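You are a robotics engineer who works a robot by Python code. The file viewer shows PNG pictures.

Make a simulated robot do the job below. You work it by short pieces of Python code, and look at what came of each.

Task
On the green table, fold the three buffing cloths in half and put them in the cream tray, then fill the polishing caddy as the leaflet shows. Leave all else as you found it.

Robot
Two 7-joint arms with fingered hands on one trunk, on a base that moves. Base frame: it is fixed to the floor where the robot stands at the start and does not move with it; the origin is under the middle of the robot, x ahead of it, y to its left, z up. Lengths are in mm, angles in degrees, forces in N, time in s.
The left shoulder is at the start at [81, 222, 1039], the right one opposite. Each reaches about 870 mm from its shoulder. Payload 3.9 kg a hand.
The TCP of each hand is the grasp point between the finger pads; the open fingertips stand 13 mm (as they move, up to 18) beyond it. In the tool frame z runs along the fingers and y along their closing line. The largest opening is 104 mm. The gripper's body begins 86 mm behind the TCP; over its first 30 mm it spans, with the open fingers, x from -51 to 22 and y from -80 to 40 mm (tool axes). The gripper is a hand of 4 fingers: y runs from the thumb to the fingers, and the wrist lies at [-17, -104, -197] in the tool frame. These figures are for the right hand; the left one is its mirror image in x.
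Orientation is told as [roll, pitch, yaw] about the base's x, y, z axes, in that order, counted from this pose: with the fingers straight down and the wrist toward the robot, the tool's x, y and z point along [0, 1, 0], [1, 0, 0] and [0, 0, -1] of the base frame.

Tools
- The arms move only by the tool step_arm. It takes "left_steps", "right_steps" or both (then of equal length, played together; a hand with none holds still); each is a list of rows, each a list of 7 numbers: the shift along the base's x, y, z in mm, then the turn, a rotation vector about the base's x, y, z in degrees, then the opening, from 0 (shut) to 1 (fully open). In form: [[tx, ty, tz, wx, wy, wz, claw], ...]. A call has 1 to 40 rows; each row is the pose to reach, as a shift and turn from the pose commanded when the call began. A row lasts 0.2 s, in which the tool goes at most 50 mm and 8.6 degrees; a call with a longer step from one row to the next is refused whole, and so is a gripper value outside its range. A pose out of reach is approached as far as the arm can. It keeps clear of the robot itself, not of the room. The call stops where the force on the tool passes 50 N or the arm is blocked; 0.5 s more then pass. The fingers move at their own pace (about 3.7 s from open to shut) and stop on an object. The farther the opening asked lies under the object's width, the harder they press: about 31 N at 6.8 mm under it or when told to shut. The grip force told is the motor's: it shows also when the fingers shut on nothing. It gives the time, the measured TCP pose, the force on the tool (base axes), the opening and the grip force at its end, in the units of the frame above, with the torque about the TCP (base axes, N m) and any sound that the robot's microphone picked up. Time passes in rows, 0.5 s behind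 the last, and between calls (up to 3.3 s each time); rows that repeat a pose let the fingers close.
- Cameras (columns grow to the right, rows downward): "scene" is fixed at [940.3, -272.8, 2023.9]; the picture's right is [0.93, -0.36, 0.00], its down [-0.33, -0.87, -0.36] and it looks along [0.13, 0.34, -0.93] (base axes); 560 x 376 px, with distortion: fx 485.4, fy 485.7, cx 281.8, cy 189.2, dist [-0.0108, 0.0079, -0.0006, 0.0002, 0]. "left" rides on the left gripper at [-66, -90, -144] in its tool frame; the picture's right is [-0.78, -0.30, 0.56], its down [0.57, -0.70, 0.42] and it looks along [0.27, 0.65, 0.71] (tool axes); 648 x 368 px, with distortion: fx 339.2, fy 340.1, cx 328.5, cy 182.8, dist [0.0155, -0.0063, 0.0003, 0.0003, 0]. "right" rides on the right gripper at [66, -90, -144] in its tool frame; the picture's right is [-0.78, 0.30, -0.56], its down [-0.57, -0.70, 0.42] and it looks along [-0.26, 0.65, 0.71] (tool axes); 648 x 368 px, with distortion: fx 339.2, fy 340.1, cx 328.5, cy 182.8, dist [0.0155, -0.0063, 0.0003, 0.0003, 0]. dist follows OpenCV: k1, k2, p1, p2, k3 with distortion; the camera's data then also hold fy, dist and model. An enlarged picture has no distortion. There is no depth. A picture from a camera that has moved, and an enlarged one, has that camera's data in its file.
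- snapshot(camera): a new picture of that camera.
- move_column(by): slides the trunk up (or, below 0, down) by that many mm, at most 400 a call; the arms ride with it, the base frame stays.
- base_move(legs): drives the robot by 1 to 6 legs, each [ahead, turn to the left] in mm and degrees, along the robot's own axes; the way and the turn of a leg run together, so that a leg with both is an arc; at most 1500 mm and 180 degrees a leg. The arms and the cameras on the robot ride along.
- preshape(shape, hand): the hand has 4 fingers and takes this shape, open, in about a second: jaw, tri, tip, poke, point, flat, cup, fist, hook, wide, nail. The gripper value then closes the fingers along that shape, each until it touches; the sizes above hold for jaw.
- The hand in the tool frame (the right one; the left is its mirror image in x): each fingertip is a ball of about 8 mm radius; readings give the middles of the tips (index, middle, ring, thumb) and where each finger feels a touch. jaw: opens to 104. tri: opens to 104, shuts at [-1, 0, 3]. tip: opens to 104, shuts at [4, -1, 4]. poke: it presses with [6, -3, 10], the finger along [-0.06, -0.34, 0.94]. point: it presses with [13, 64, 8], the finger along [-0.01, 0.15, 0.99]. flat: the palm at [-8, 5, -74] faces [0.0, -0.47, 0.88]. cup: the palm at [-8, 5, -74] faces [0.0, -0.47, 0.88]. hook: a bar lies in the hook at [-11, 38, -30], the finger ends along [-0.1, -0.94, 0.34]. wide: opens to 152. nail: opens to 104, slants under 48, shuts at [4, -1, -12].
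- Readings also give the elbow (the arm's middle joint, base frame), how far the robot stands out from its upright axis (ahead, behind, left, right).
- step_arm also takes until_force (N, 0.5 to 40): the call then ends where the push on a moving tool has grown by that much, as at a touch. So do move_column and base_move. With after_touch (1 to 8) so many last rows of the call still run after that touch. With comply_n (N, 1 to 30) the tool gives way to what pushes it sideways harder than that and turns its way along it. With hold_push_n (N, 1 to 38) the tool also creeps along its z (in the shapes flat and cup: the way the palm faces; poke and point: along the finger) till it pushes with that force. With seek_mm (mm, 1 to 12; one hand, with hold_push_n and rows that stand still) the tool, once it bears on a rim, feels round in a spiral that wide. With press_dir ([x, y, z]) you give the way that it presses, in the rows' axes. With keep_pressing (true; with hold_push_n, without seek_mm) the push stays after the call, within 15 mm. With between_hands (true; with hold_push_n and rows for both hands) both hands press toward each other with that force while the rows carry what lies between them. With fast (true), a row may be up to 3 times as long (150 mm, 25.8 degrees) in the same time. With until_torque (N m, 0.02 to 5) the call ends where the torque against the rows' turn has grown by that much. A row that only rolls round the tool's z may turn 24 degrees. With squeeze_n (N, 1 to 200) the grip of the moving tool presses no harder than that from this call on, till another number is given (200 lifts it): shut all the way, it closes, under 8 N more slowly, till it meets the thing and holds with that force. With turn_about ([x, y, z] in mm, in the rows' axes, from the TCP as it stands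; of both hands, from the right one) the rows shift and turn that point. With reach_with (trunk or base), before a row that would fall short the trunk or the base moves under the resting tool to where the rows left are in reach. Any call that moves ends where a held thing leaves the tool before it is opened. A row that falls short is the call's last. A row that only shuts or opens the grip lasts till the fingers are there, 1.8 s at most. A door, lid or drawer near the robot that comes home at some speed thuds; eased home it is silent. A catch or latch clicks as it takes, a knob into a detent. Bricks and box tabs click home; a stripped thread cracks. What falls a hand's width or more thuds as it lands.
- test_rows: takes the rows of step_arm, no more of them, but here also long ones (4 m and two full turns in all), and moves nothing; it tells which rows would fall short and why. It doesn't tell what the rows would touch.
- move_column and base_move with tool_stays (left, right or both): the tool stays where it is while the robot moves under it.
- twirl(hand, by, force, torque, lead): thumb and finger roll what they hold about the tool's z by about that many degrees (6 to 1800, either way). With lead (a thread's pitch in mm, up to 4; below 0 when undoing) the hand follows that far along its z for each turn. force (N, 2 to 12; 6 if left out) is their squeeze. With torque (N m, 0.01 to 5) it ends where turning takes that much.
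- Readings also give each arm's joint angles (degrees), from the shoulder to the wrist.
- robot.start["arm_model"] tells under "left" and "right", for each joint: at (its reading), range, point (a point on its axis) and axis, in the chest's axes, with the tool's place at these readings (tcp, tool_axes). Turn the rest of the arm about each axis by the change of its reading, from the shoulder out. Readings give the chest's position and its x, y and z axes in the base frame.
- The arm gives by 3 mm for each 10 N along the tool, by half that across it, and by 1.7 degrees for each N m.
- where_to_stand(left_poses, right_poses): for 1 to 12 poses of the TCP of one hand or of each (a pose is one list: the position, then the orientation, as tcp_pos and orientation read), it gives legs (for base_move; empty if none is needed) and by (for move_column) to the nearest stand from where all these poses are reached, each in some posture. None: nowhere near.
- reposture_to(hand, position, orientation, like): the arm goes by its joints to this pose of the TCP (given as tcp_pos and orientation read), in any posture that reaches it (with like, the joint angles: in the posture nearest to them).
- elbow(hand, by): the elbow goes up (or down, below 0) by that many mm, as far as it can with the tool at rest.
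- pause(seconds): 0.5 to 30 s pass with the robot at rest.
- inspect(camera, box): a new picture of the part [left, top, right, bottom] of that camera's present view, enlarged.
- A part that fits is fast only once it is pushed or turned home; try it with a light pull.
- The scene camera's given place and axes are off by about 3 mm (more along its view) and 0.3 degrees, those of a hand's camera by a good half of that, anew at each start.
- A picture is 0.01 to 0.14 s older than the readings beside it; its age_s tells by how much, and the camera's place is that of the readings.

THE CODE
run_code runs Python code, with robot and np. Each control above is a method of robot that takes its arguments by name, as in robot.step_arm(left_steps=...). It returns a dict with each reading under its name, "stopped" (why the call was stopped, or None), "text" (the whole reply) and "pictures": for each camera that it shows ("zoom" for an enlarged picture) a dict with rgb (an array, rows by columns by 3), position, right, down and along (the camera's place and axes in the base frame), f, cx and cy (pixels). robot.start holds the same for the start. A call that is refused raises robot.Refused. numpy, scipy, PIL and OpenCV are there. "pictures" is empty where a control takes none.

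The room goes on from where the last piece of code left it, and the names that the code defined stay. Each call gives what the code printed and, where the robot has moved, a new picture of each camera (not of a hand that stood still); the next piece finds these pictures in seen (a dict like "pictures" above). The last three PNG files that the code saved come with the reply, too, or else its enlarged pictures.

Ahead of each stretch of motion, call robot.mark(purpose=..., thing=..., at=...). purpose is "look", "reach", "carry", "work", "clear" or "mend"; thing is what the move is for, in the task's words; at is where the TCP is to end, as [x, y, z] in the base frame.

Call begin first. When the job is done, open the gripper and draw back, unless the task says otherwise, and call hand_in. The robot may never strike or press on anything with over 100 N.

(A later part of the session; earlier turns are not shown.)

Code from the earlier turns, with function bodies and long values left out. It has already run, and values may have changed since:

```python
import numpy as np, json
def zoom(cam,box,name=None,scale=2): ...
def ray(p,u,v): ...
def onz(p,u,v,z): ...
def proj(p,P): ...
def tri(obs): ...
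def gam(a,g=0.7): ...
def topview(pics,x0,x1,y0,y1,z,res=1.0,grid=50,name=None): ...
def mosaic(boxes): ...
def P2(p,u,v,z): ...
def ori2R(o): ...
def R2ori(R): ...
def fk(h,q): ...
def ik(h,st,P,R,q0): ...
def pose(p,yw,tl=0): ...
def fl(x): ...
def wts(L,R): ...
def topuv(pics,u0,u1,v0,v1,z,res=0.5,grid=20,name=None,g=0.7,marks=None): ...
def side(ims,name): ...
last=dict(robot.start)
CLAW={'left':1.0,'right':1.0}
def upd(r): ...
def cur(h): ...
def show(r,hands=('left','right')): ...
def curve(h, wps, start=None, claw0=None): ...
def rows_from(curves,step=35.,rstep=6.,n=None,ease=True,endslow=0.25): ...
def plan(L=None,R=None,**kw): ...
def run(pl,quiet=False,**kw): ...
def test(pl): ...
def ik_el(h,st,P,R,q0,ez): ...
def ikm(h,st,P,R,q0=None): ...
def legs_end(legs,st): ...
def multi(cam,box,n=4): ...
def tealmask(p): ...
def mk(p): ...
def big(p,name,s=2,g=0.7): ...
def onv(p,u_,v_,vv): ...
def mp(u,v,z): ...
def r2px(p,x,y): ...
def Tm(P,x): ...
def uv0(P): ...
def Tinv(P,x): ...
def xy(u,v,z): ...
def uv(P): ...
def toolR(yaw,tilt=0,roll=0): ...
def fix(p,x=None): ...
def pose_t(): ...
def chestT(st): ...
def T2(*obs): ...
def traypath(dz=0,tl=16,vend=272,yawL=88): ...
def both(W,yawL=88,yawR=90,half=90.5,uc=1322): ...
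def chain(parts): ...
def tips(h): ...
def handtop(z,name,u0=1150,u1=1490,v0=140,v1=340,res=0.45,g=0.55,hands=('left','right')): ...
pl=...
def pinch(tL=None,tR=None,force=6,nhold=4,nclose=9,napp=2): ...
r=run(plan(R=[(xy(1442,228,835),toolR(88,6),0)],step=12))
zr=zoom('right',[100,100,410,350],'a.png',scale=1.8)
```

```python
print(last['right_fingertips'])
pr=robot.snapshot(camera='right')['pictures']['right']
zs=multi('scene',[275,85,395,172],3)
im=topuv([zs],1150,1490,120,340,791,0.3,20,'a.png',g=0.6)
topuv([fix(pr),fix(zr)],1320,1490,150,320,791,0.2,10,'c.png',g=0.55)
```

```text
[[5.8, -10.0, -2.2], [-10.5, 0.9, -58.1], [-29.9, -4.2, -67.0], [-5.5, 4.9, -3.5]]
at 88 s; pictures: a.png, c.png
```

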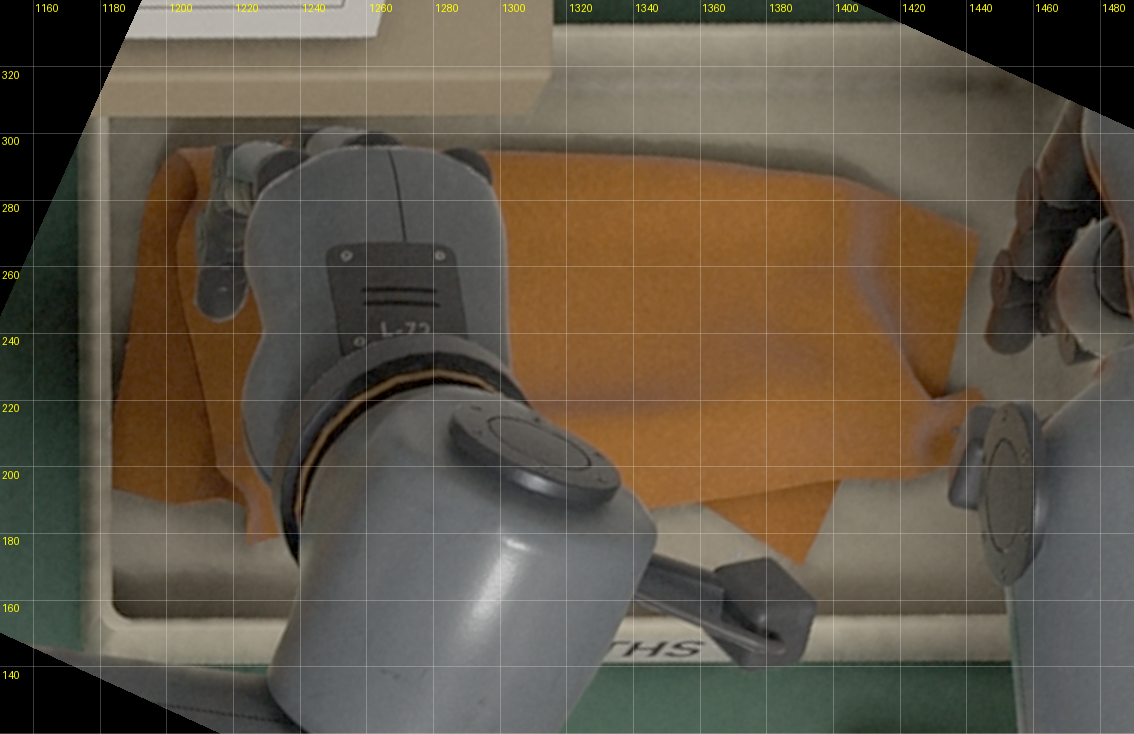

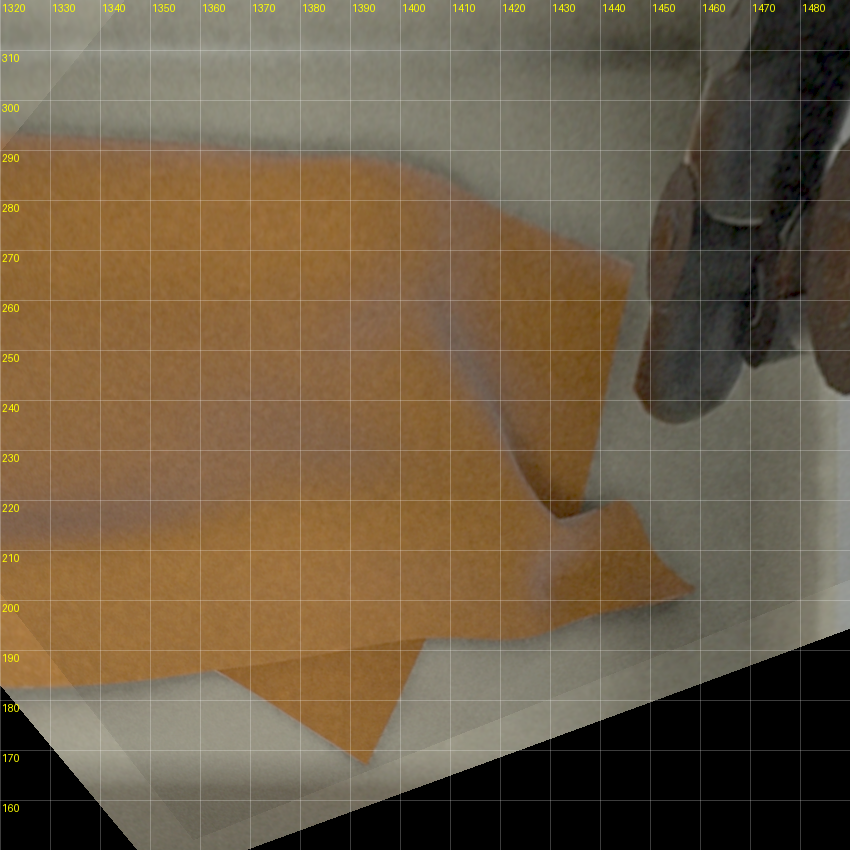

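```python
r=upd(robot.preshape(shape='tri',hand='right')); CLAW['right']=1.0; print(r['right_fingertips'])
pl=chain([(None,[(xy(1439,215,836),toolR(86,3),0.27)],dict(n=13)),(None,[(xy(1438,205,815),toolR(85,2),0.27)],dict(n=4))])
r=run(pl); print(r['right_fingertips'],tips('right'))
zr=zoom('right',[170,130,410,350],'a.png',scale=1.8)
topuv([fix(zr)],1340,1480,150,310,791,0.2,10,'c.png',g=0.55,marks=list(tips('right')))
```

```text
[[12.8, 57.1, 2.6], [-11.0, 56.1, 3.7], [-30.7, -8.2, -55.1], [-2.1, -58.2, 0.6]]
t 92.4 stopped None
right uv [1437.1  204.8  815.1] ori [0.0, -2.3, 88.1] F [0.2, 0.2, -0.1] w 27.1 g 0.1 q [22, 49, -17, 88, 43, -58, 15] elb [1407.0, -256.0, 977.0]
   right joints allow a turn about the tool's z of [20.0, -70.0]
[[9.4, 22.0, 4.2], [-10.5, 22.0, 4.2], [-29.5, -7.2, -53.3], [0.7, -23.5, 2.5]] [[1429.6  227.7  811.8]
 [1449.5  226.   811.8]
 [1465.7  193.   868.1]
 [1434.5  181.6  811.7]]
at 92 s; pictures: scene, right, a.png, c.png
```

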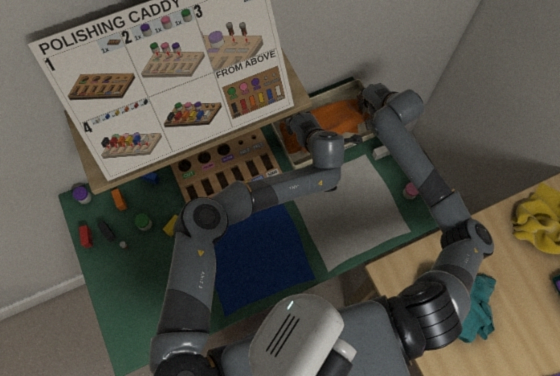

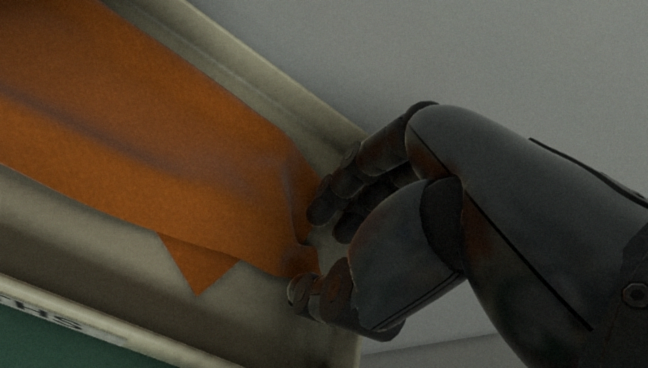

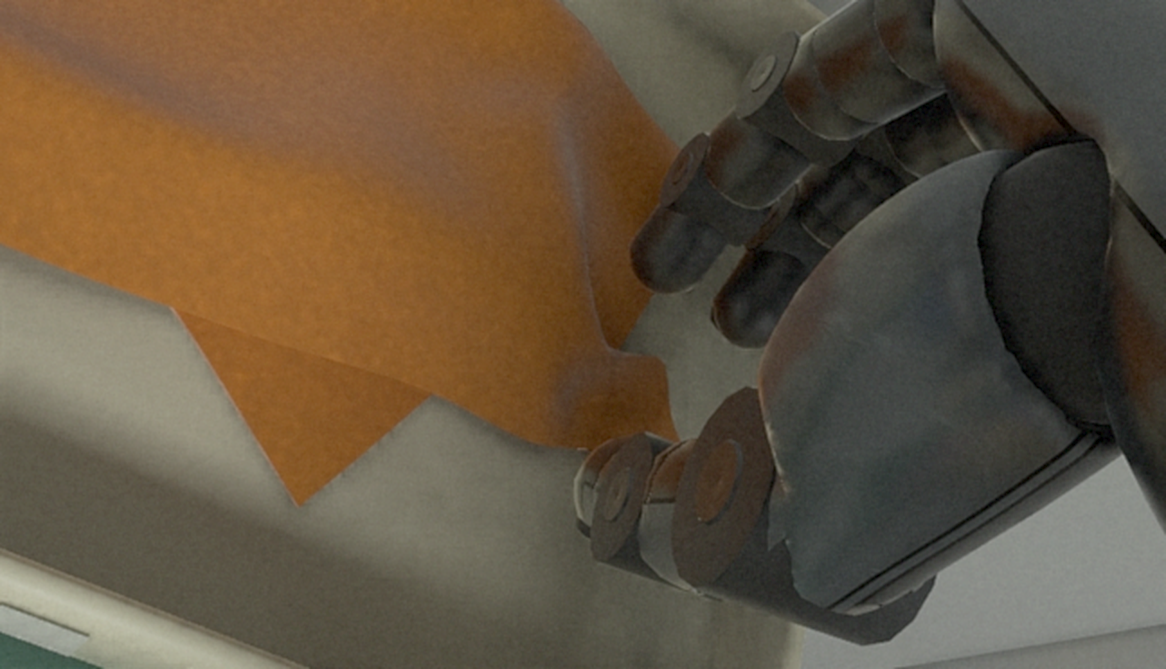

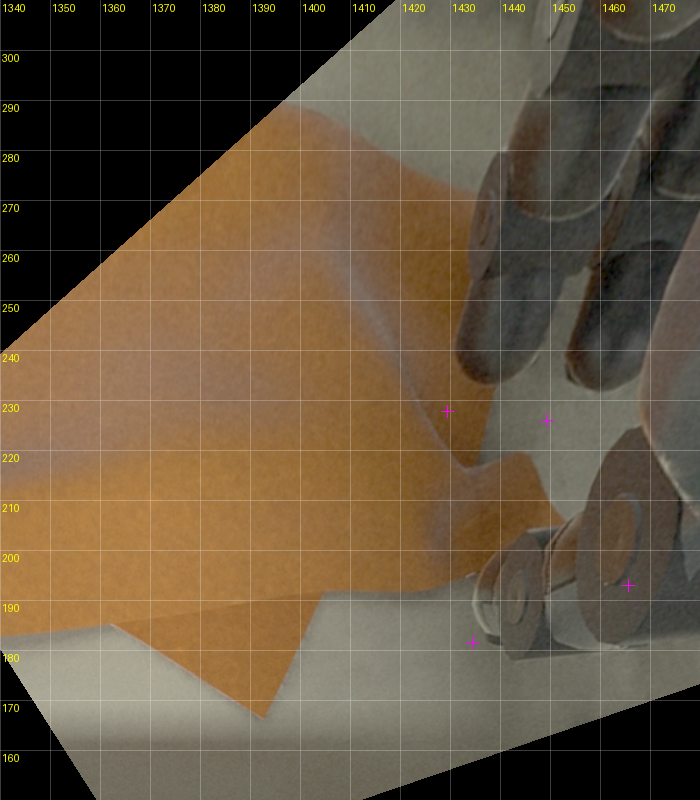

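```python
def pinch(tL=None,tR=None,force=6,nhold=4,nclose=9,napp=2,**kw):
    pl={}
    for h,t in(('left',tL),('right',tR)):
        if t is None: continue
        p,Rc=cur(h); d=np.array(t)-p; c=CLAW[h]
        rows=[list(d*f)+[0,0,0,c] for f in np.sin(np.linspace(0,np.pi/2,napp+1))[1:]]
        rows+=[list(d)+[0,0,0,c]]*nhold
        rows+=[list(d)+[0,0,0,0]]*nclose
        pl[h+'_steps']=[fl(x) for x in rows]
    r=run(pl,hold_push_n=force,**kw); print([r[k[:-6]+'_fingertips'] for k in pl])
    return r
r=pinch(tR=xy(1434,201,802),force=5,nclose=7,squeeze_n=15)
r=run(plan(R=[(xy(1436,210,835),toolR(86,6),0)],step=12))
zr=zoom('right',[100,100,410,350],'a.png',scale=1.8)
```

```text
t 96.9 stopped None
right uv [1434.4  201.9  800.2] ori [0.2, -2.4, 88.1] F [0.3, -0.8, 4.4] w 0.0 g 15.7 q [22, 48, -18, 87, 42, -57, 15] elb [1404.0, -259.0, 971.0]
   left_mean force [0.15, -0.32, -0.22]
   right_mean force [0.21, -0.11, 5.06]
   right joints allow a turn about the tool's z of [20.0, -70.0]
[[[6.7, 5.1, 5.6], [-11.1, 4.6, 3.9], [-31.2, -4.9, -64.6], [0.1, -10.2, 4.2]]]
t 98.2 stopped None
right uv [1436.3  209.4  831. ] ori [-0.1, -5.7, 89.2] F [-0.1, 0.0, -0.2] w 0.0 g 14.6 q [21, 49, -16, 90, 43, -56, 14] elb [1410.0, -262.0, 977.0]
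   right joints allow a turn about the tool's z of [10.0, -80.0]
at 98 s; pictures: scene, right, a.png
```

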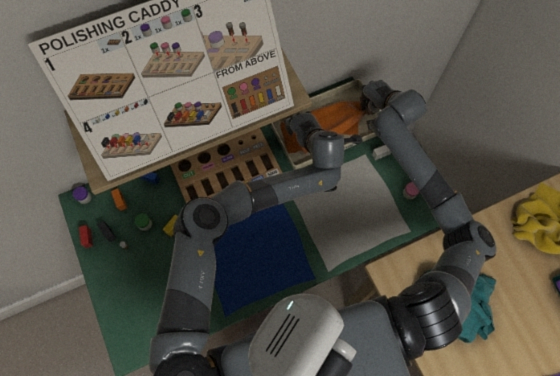

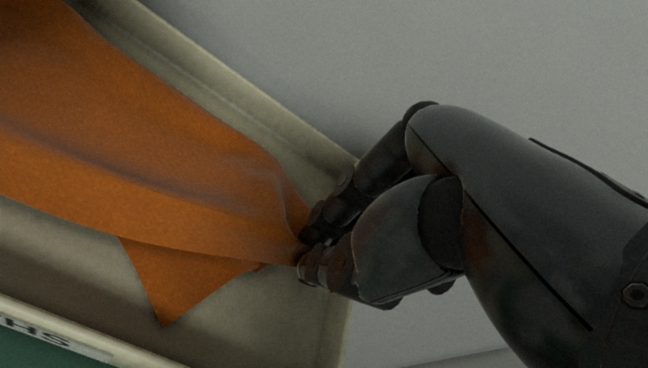

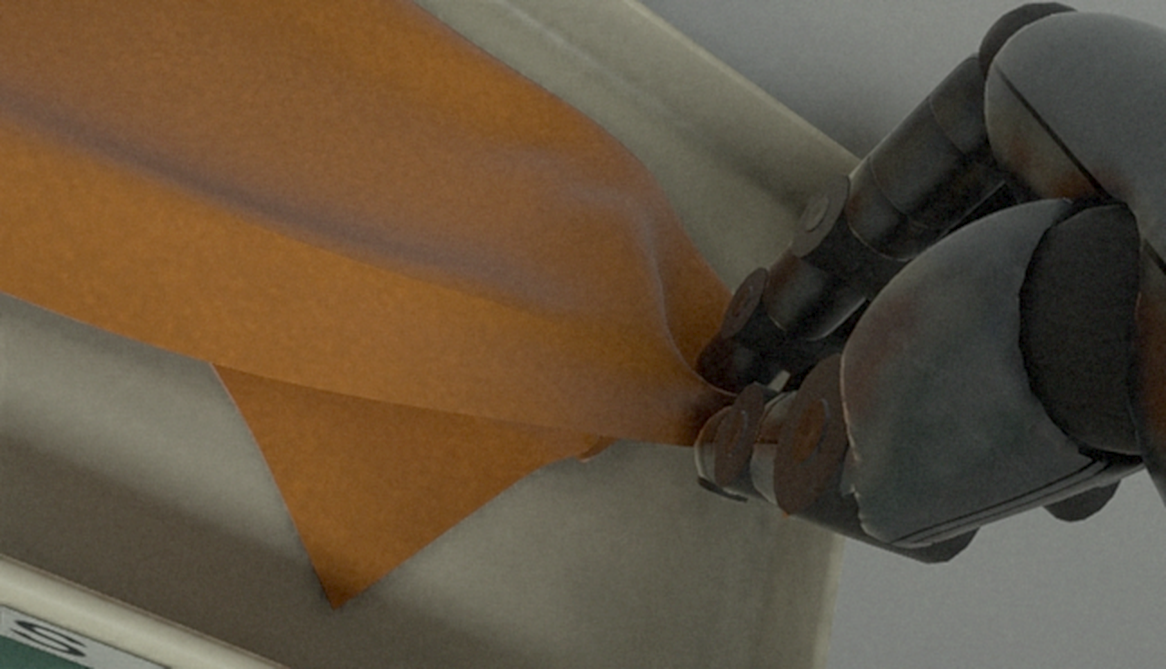

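```python
pl=plan(R=[(xy(1450,245,868),toolR(88,10),0),(xy(1468,298,880),toolR(90,14),0)],step=12); test(pl)
r=run(pl)
zs=multi('scene',[275,85,395,172],3)
im=topuv([zs],1150,1490,120,340,791,0.3,20,'a.png',g=0.6)
ps=handtop(791,'b.png')
```

```text
11 rows: every row is in reach
right fingertips at the last pose, as now bent (base frame): [[1475.0, 406.0, 877.0], [1493.0, 405.0, 877.0], [1513.0, 382.0, 941.0], [1484.0, 392.0, 874.0]]
t 100.8 stopped None
right uv [1468.   298.6  879.9] ori [0.1, -14.0, 92.5] F [-0.2, -0.5, -0.4] w 0.0 g 15.1 q [38, 46, -17, 68, 52, -48, -1] elb [1391.0, -188.0, 1010.0]
   right joints allow a turn about the tool's z of [40.0, -40.0]
at 101 s; pictures: scene, right, a.png, b.png
```

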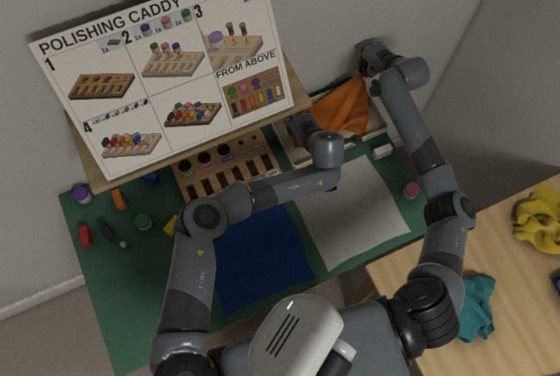

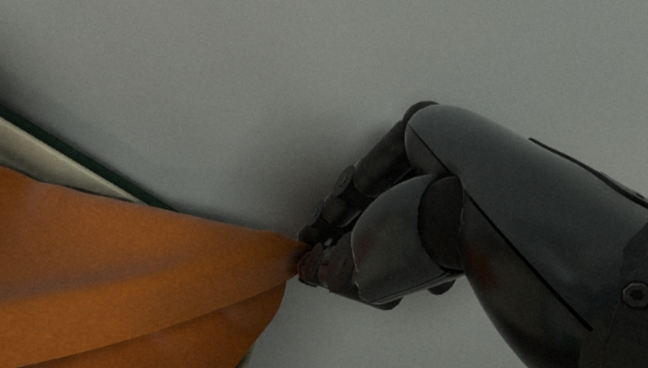

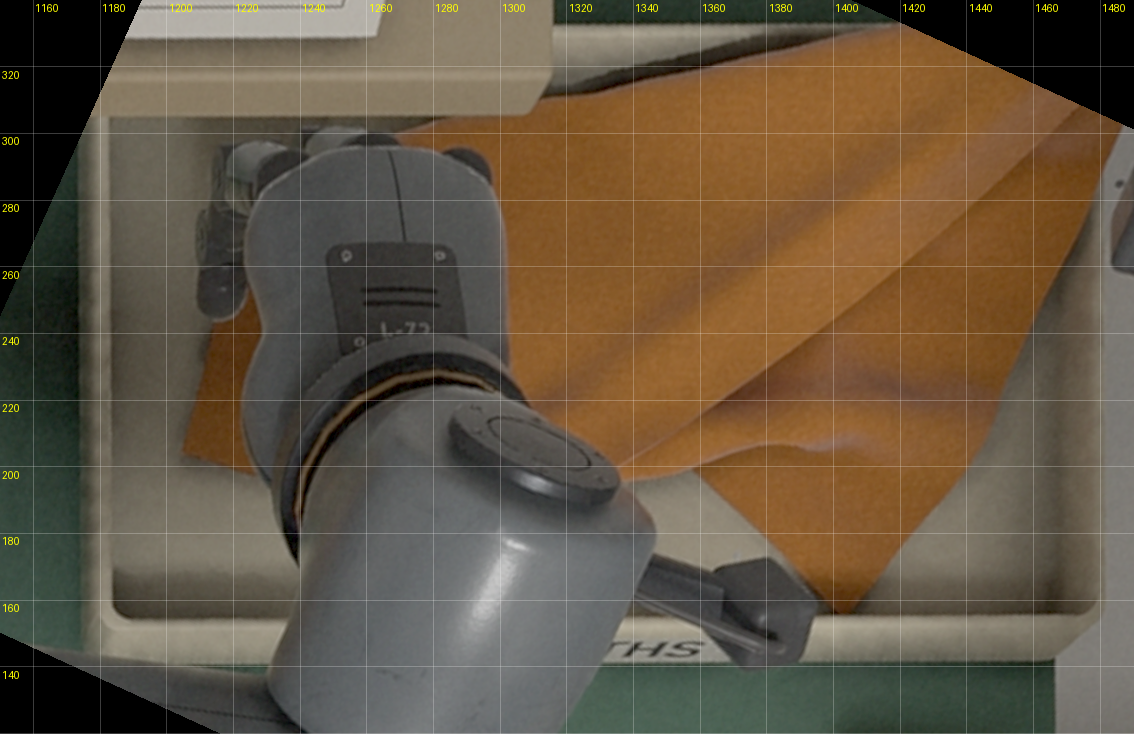

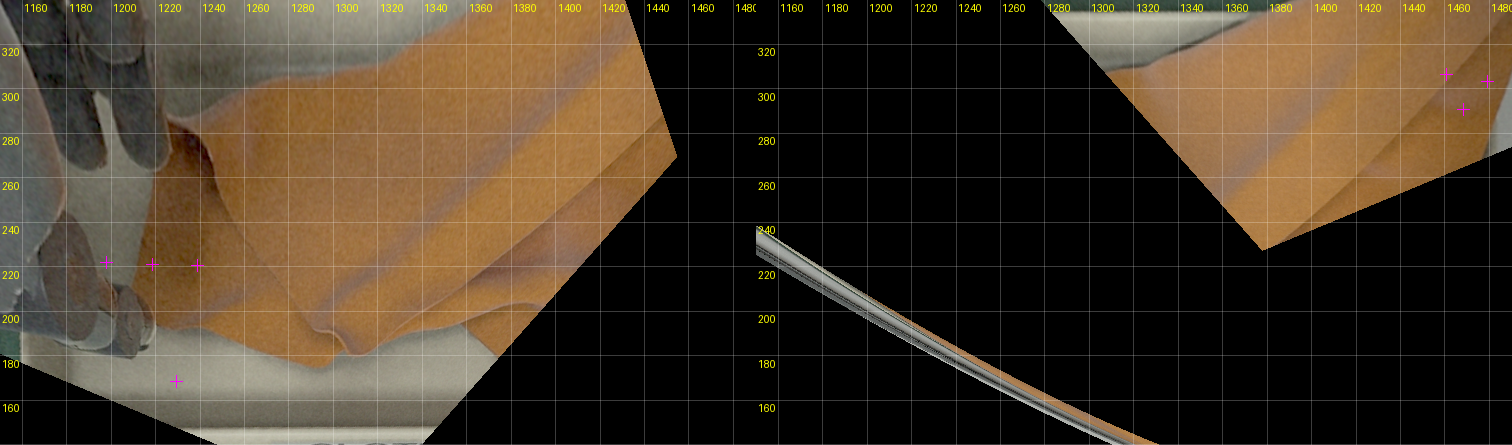

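```python
lp=uv(cur('left')[0])
pl=chain([([(xy(1231,210,838),toolR(85,4),0.3)],[(xy(1440,296,822),toolR(90,10),0)],dict(step=14)),
          ([(xy(1231,212,836),toolR(84,3),0.3)],[(xy(1440,295,824),toolR(90,10),0.28)],dict(n=6,ease=False)),
          ([(xy(1231,216,826),toolR(83,2),0.3),(xy(1232,221,815),toolR(82,2),0.3)],[(xy(1438,285,860),toolR(88,8),0.28),(xy(1422,205,850),toolR(82,3),0.28)],dict(step=18))])
test(pl); r=run(pl)
zs=multi('scene',[275,85,395,172],3)
im=topuv([zs],1150,1490,120,340,791,0.3,20,'a.png',g=0.6)
ps=handtop(790,'b.png')
```

```text
22 rows: every row is in reach
left fingertips at the last pose, as now bent (base frame): [[1262.0, 335.0, 812.0], [1242.0, 337.0, 812.0], [1221.0, 339.0, 815.0], [1248.0, 283.0, 811.0]]
right fingertips at the last pose, as now bent (base frame): [[1435.0, 311.0, 846.0], [1453.0, 307.0, 847.0], [1471.0, 294.0, 914.0], [1442.0, 295.0, 846.0]]
t 105.6 stopped None
left uv [1232.2  220.7  815.1] ori [0.2, -2.0, 85.1] F [-0.2, -0.2, -0.1] w 31.9 g 0.1 q [86, 0, -98, 55, 52, -60, 92] elb [891.0, -24.0, 1105.0]
right uv [1422.   204.4  850.5] ori [0.2, -3.3, 85.2] F [0.0, 0.3, -0.1] w 30.2 g 0.1 q [22, 49, -15, 93, 40, -63, 21] elb [1406.0, -257.0, 976.0]
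   left joints allow a turn about the tool's z of [50.0, -20.0]
   right joints allow a turn about the tool's z of [30.0, -90.0]
at 106 s; pictures: scene, right, left, a.png, b.png
```

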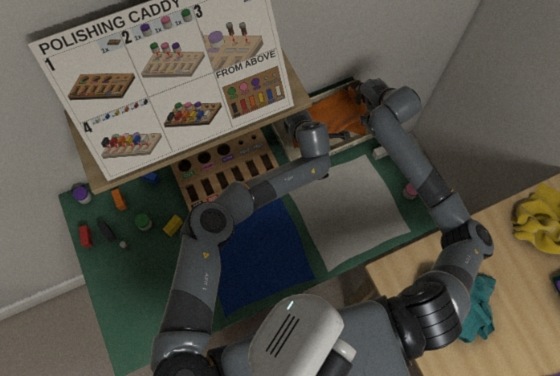

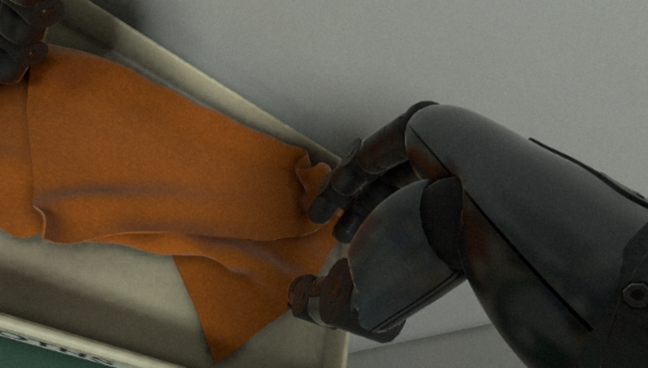

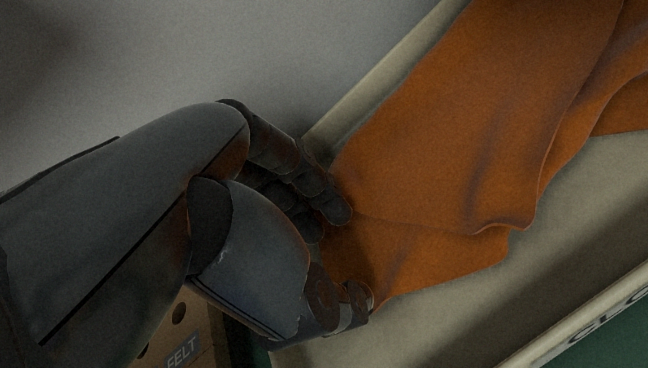

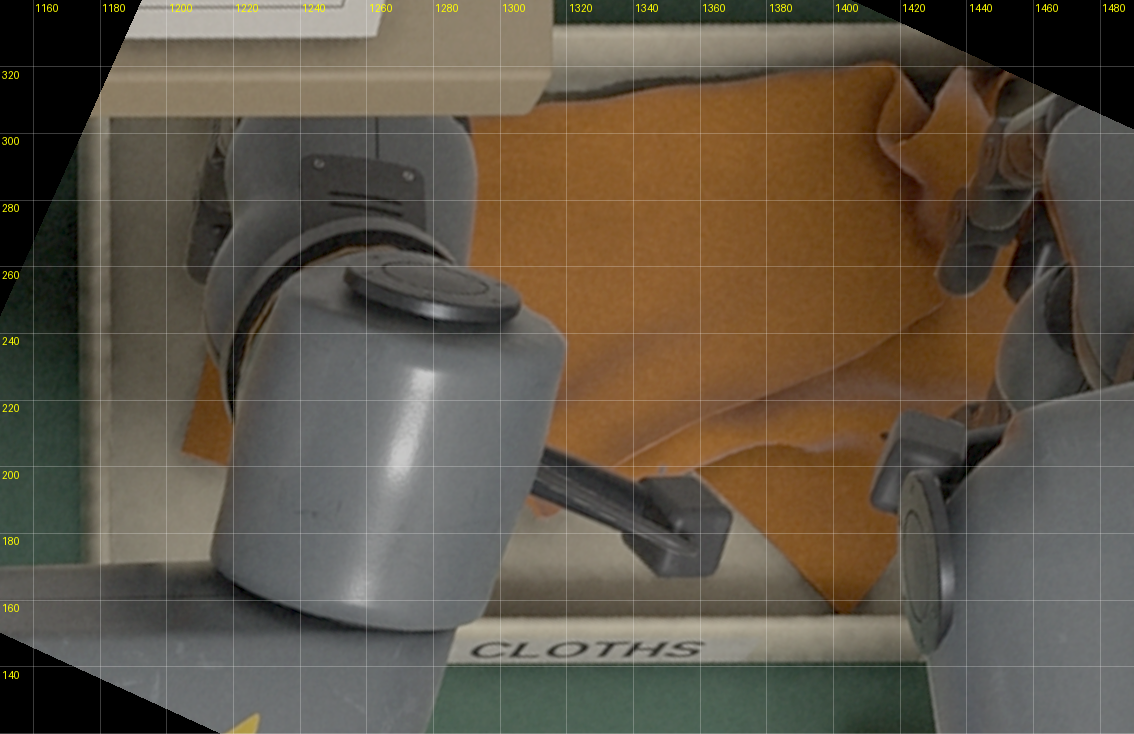

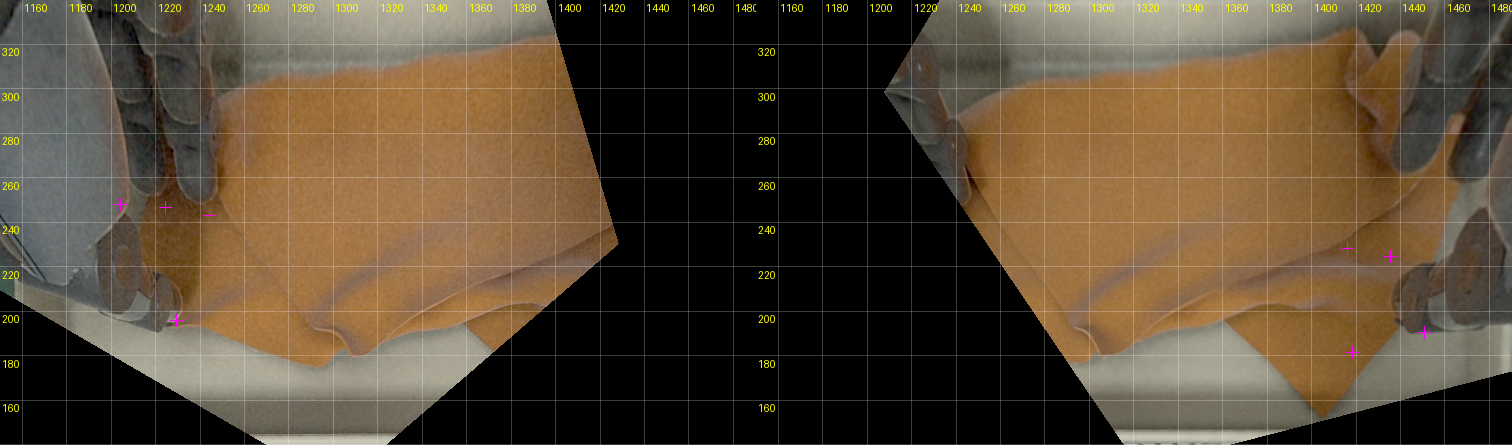

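```python
pl=plan(L=[(xy(1229,220,814),toolR(76,2),0.3),(xy(1230,220,812),toolR(74,2),0.3)],R=[(xy(1416,195,830),toolR(74,2),0.24),(xy(1413,192,812),toolR(70,1),0.23)],step=12)
test(pl); r=run(pl); ps=handtop(789,'b.png'); print(tips('left'),tips('right'))
```

```text
5 rows: every row is in reach
left fingertips at the last pose, as now bent (base frame): [[1263.0, 330.0, 809.0], [1244.0, 335.0, 809.0], [1223.0, 340.0, 812.0], [1243.0, 285.0, 808.0]]
right fingertips at the last pose, as now bent (base frame): [[1431.0, 316.0, 808.0], [1450.0, 309.0, 808.0], [1459.0, 275.0, 866.0], [1426.0, 269.0, 809.0]]
t 107.0 stopped None
left uv [1229.9  219.5  812.1] ori [-0.1, -2.0, 76.8] F [0.2, -0.4, -0.3] w 31.9 g 0.0 q [86, 5, -99, 60, 52, -54, 87] elb [874.0, -14.0, 1110.0]
right uv [1413.2  192.5  812. ] ori [-0.2, -1.0, 73.2] F [0.0, 0.3, 0.1] w 25.0 g 0.0 q [20, 45, -19, 94, 27, -66, 36] elb [1393.0, -262.0, 958.0]
   left joints allow a turn about the tool's z of [40.0, -30.0]
   right joints allow a turn about the tool's z of [10.0, -100.0]
[[1245.2  239.7  808.7]
 [1226.2  246.   808.7]
 [1206.1  250.7  811.8]
 [1223.5  195.1  808.3]] [[1411.7  214.6  807.8]
 [1431.3  208.   808.3]
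 [1439.   174.9  866.7]
 [1406.   172.8  808.1]]
at 107 s; pictures: scene, right, left, b.png
```

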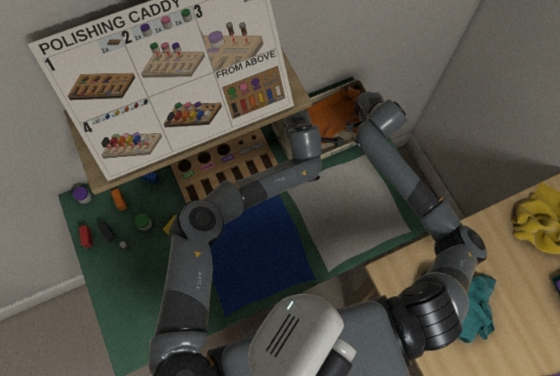

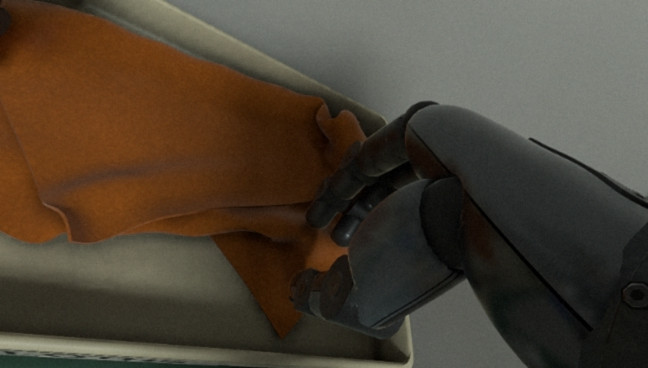

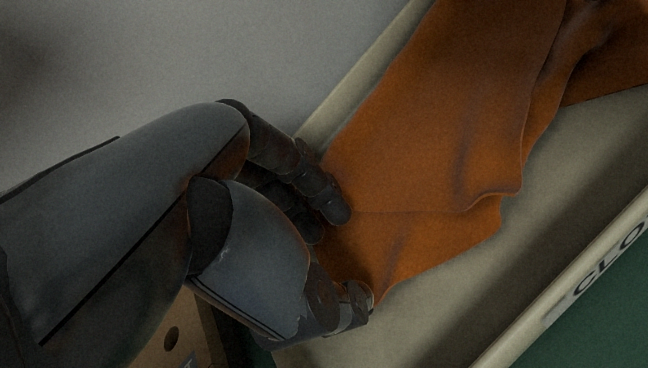

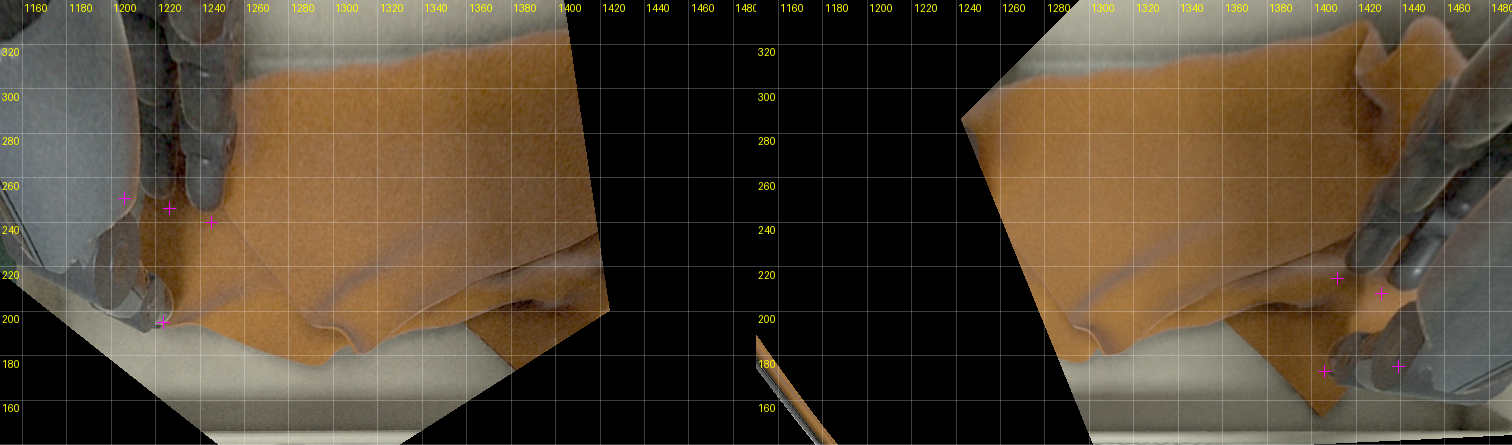

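```python
r=pinch(tL=xy(1227,222,803),tR=xy(1414,191,802),force=5.5,nclose=8,squeeze_n=20)
r=run(plan(L=[(xy(1222,215,850),toolR(80,10),0)],R=[(xy(1417,200,848),toolR(80,10),0)],step=14))
zs=multi('scene',[275,85,395,172],3)
im=topuv([zs],1150,1490,120,340,791,0.3,20,'a.png',g=0.6)
```

```text
t 111.8 stopped None
left uv [1227.2  222.2  799. ] ori [0.0, -2.2, 76.7] F [-0.4, -1.5, 6.2] w 0.0 g 20.0 q [84, 3, -100, 58, 51, -53, 86] elb [876.0, -18.0, 1100.0]
right uv [1413.7  190.1  800.2] ori [-0.2, -1.1, 72.9] F [0.8, 0.0, 4.8] w 0.0 g 20.6 q [20, 44, -19, 92, 26, -65, 37] elb [1391.0, -264.0, 954.0]
   left_mean force [0.18, -1.58, 5.22]
   right_mean force [0.18, -0.1, 5.59]
   left joints allow a turn about the tool's z of [40.0, -20.0]
   right joints allow a turn about the tool's z of [10.0, -100.0]
[[[-7.6, 1.7, 4.2], [10.8, 0.4, 4.8], [29.3, 0.0, -0.2], [1.0, -5.1, 2.9]], [[7.8, -0.4, 2.7], [-10.8, 2.5, 5.1], [-30.1, -4.5, -65.2], [0.0, -7.9, 2.9]]]
t 113.6 stopped None
left uv [1221.8  216.2  846.4] ori [-0.2, -9.7, 82.6] F [0.5, -0.5, -0.5] w 0.0 g 3.5 q [88, 9, -99, 71, 42, -62, 101] elb [857.0, -4.0, 1125.0]
right uv [1417.2  201.   843.4] ori [-0.1, -9.7, 83.0] F [-0.1, -0.2, 0.0] w 0.0 g 3.3 q [17, 49, -15, 98, 32, -56, 28] elb [1406.0, -282.0, 964.0]
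   left joints allow a turn about the tool's z of [60.0, -40.0]
   right joints allow a turn about the tool's z of [20.0, -110.0]
at 115 s; pictures: scene, right, left, a.png
```

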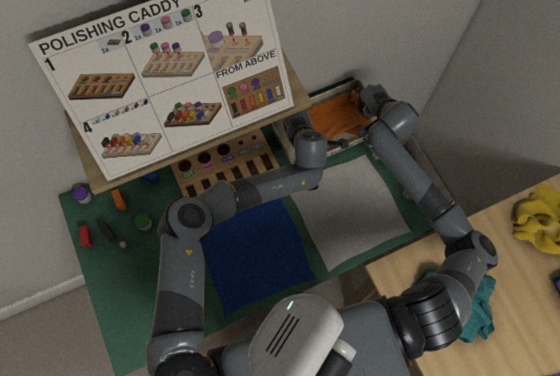

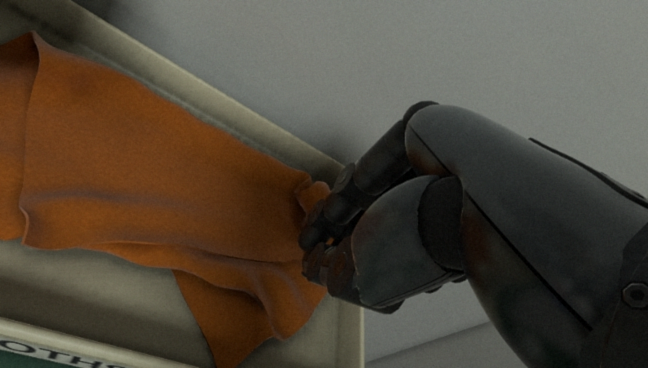

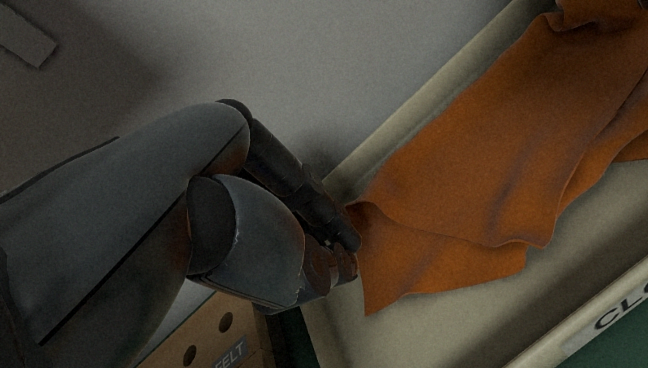

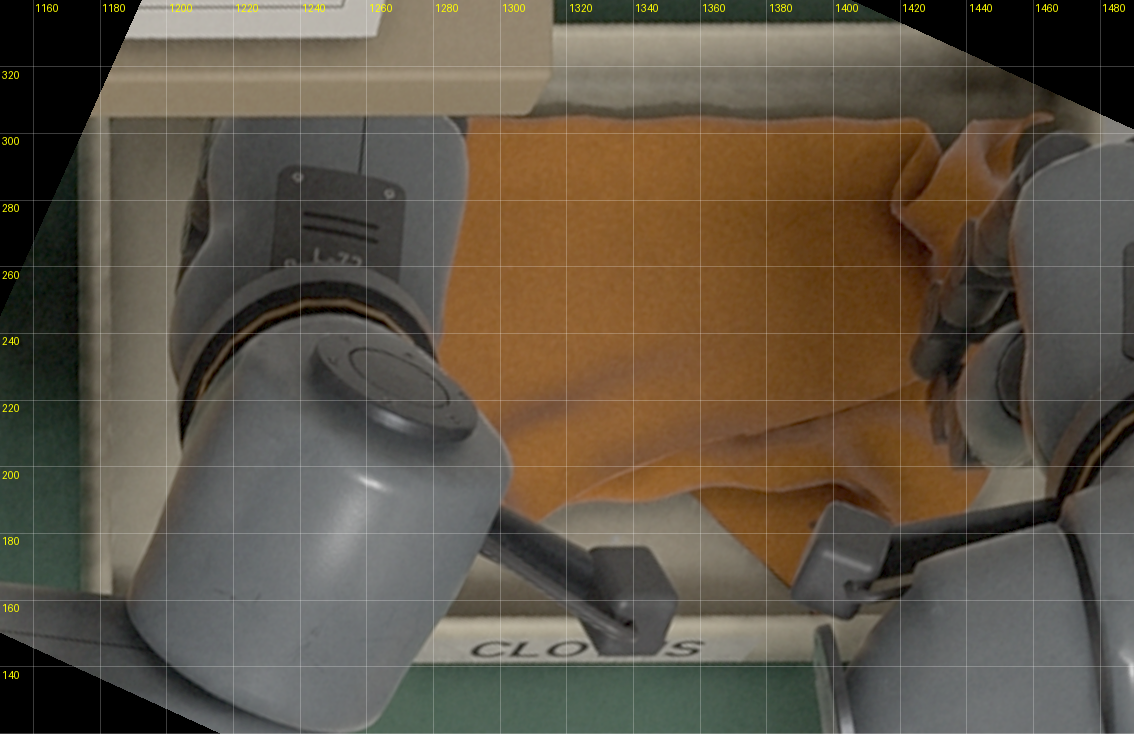

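```python
ps=handtop(789,'a.png',res=0.4)
zr=zoom('right',[130,160,400,368],'b.png',scale=1.8)
zl_=zoom('left',[300,150,600,368],'c.png',scale=1.8)
```

```text
at 115 s; pictures: a.png, b.png, c.png
```

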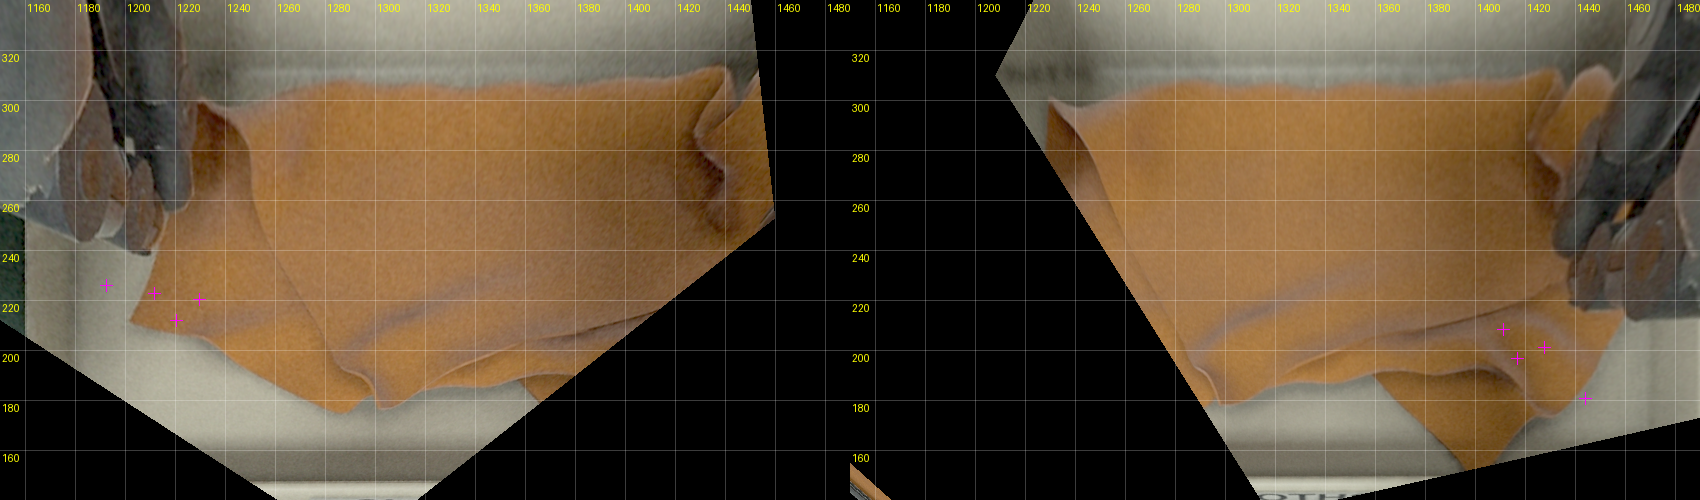

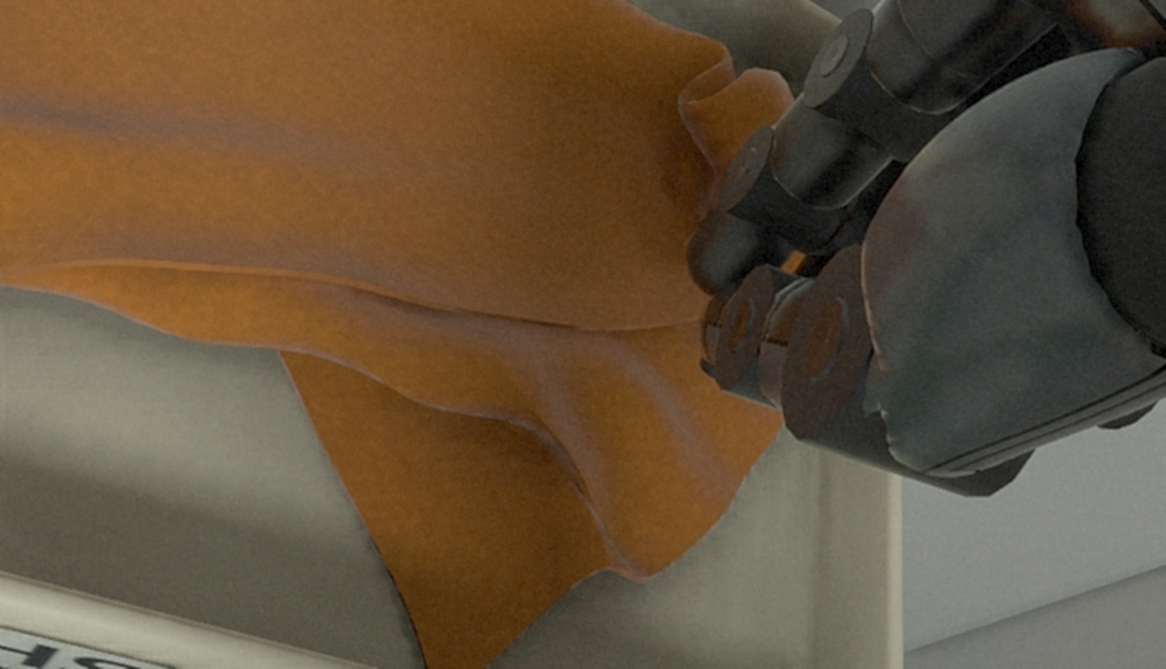

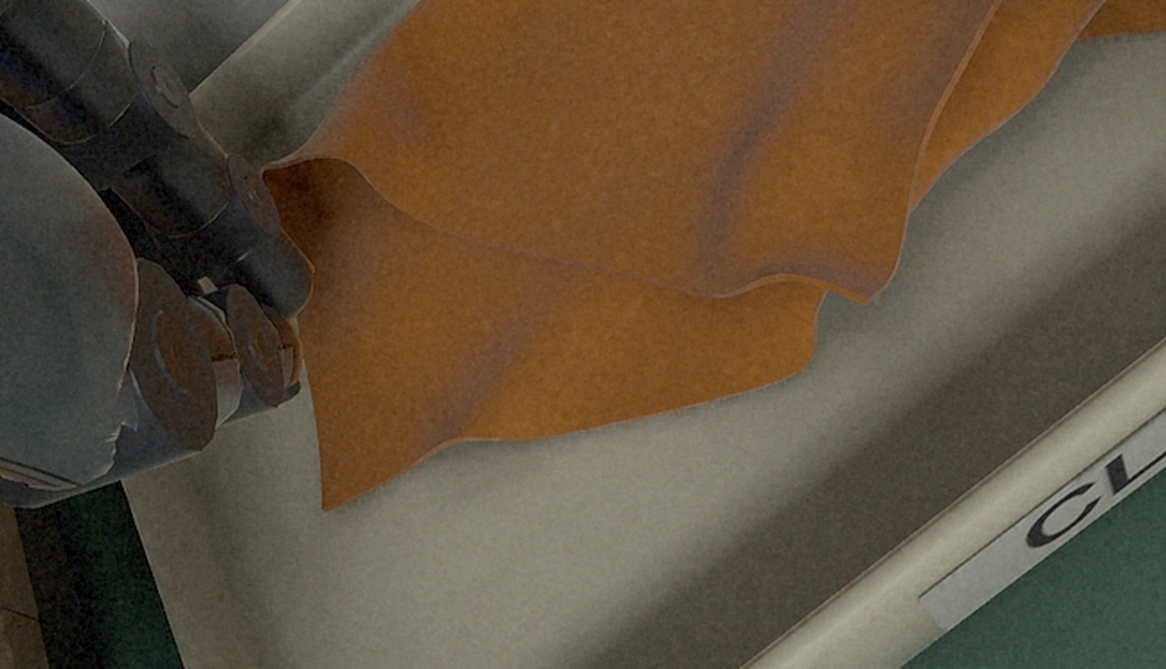

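```python
pl=chain([([(xy(1224,235,835),toolR(74,5),0.36)],[(xy(1420,192,835),toolR(66,4),0.3)],dict(n=6)),
          ([(xy(1225,243,814),toolR(71,3),0.43)],[(xy(1421,190,816),toolR(58,2),0.3)],dict(n=4))])
test(pl); r=run(pl); ps=handtop(789,'b.png',res=0.4); print(tips('left'),tips('right'))
```

```text
10 rows: every row is in reach
left fingertips at the last pose, as now bent (base frame): [[1251.0, 335.0, 810.0], [1233.0, 338.0, 810.0], [1215.0, 344.0, 814.0], [1240.0, 326.0, 811.0]]
right fingertips at the last pose, as now bent (base frame): [[1437.0, 297.0, 813.0], [1452.0, 285.0, 813.0], [1463.0, 267.0, 876.0], [1439.0, 283.0, 814.0]]
t 117.3 stopped None
left uv [1225.4  242.3  813.8] ori [0.1, -3.4, 74.3] F [0.0, -0.6, -0.4] w 43.2 g 0.1 q [85, 4, -98, 56, 51, -50, 82] elb [871.0, -14.0, 1105.0]
right uv [1421.4  189.8  816.5] ori [-0.1, -2.1, 61.0] F [0.1, 0.0, 0.0] w 28.8 g 0.0 q [20, 42, -18, 93, 18, -72, 48] elb [1383.0, -257.0, 948.0]
   left joints allow a turn about the tool's z of [40.0, -30.0]
   right joints allow a turn about the tool's z of [10.0, -110.0]
[[1243.4  268.2  811.8]
 [1224.2  274.2  811.3]
 [1204.8  280.9  815.1]
 [1215.4  213.4  809.4]] [[1426.3  214.3  813. ]
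 [1442.4  204.   812.8]
 [1442.6  166.4  869.6]
 [1408.8  169.3  811.8]]
at 117 s; pictures: scene, right, left, b.png
```

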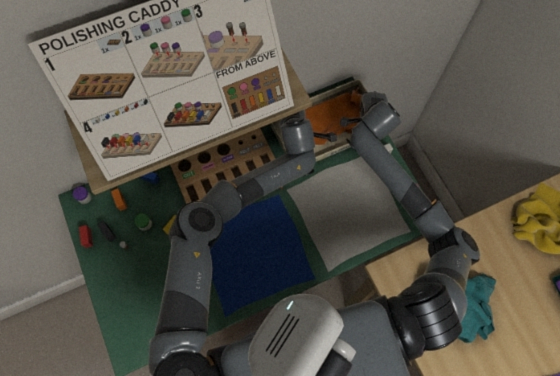

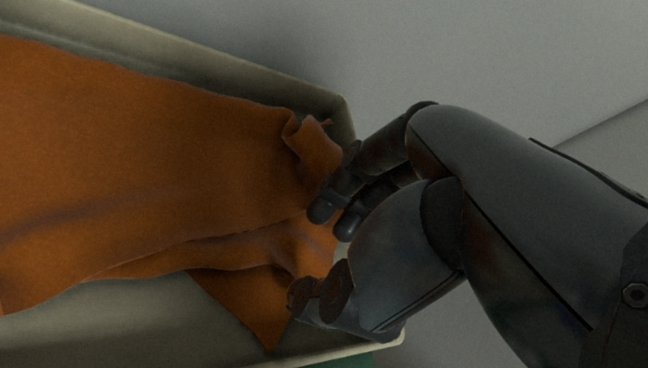

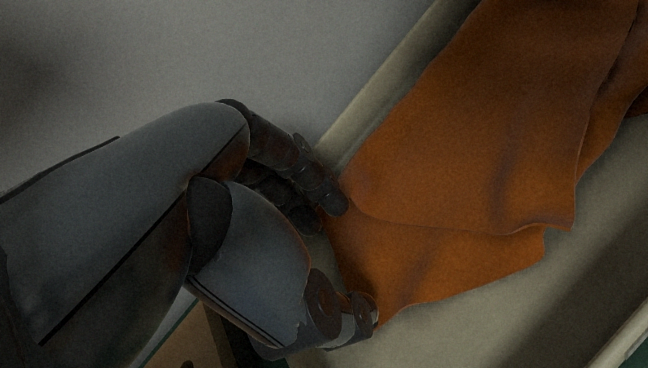

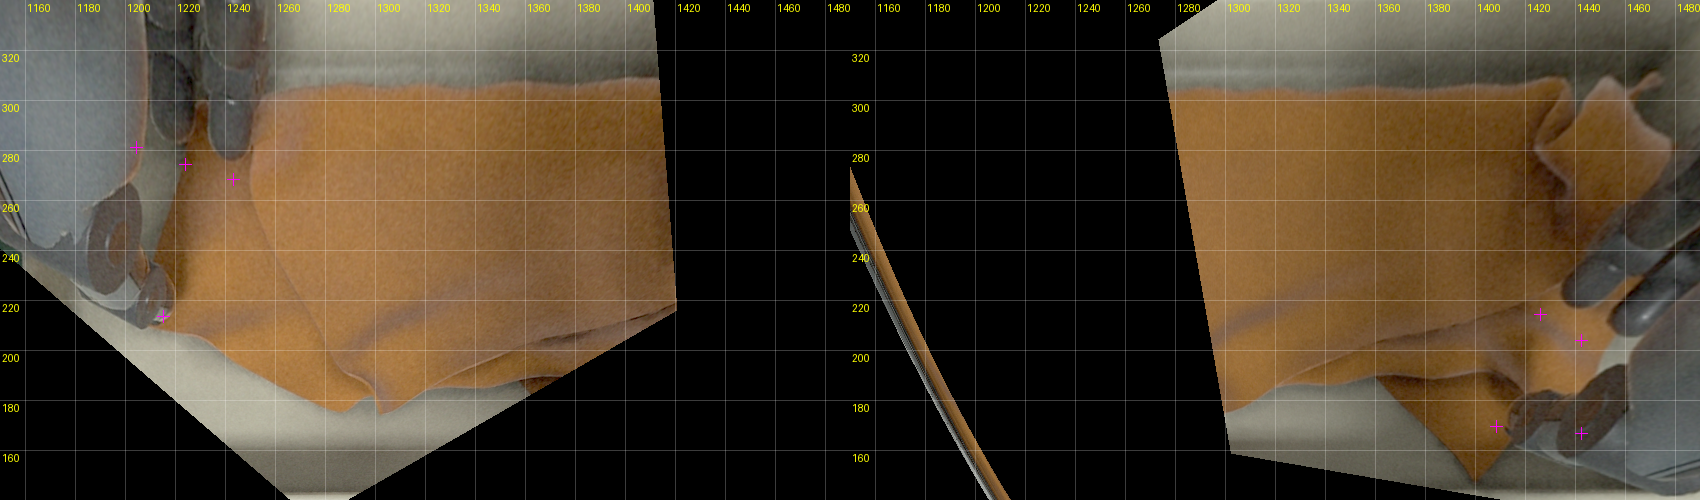

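```python
r=pinch(tL=xy(1227,243,803),tR=xy(1421,188,803),force=8,nhold=5,nclose=10,squeeze_n=25)
ps=handtop(789,'b.png',res=0.4)
```

```text
t 123.0 stopped None
left uv [1227.   242.7  799.4] ori [0.1, -3.5, 74.1] F [0.7, -1.8, 7.4] w 0.0 g 25.0 q [83, 2, -99, 52, 51, -49, 81] elb [880.0, -21.0, 1093.0]
right uv [1419.5  188.1  798.4] ori [0.0, -2.4, 61.1] F [-0.8, -0.1, 7.8] w 0.0 g 24.6 q [19, 41, -19, 92, 16, -69, 49] elb [1378.0, -261.0, 942.0]
   left_mean force [0.19, -1.44, 7.74]
   right_mean force [-0.48, -0.53, 7.71]
   left joints allow a turn about the tool's z of [30.0, -20.0]
   right joints allow a turn about the tool's z of [10.0, -110.0]
[[[-6.4, -0.1, 2.7], [10.7, -0.4, 3.2], [29.5, 0.4, 0.2], [2.2, -5.7, 3.0]], [[7.1, 3.1, 3.4], [-10.6, 1.6, 3.0], [-29.6, -5.3, -63.7], [-1.8, -8.8, 3.7]]]
at 123 s; pictures: scene, right, left, b.png
```

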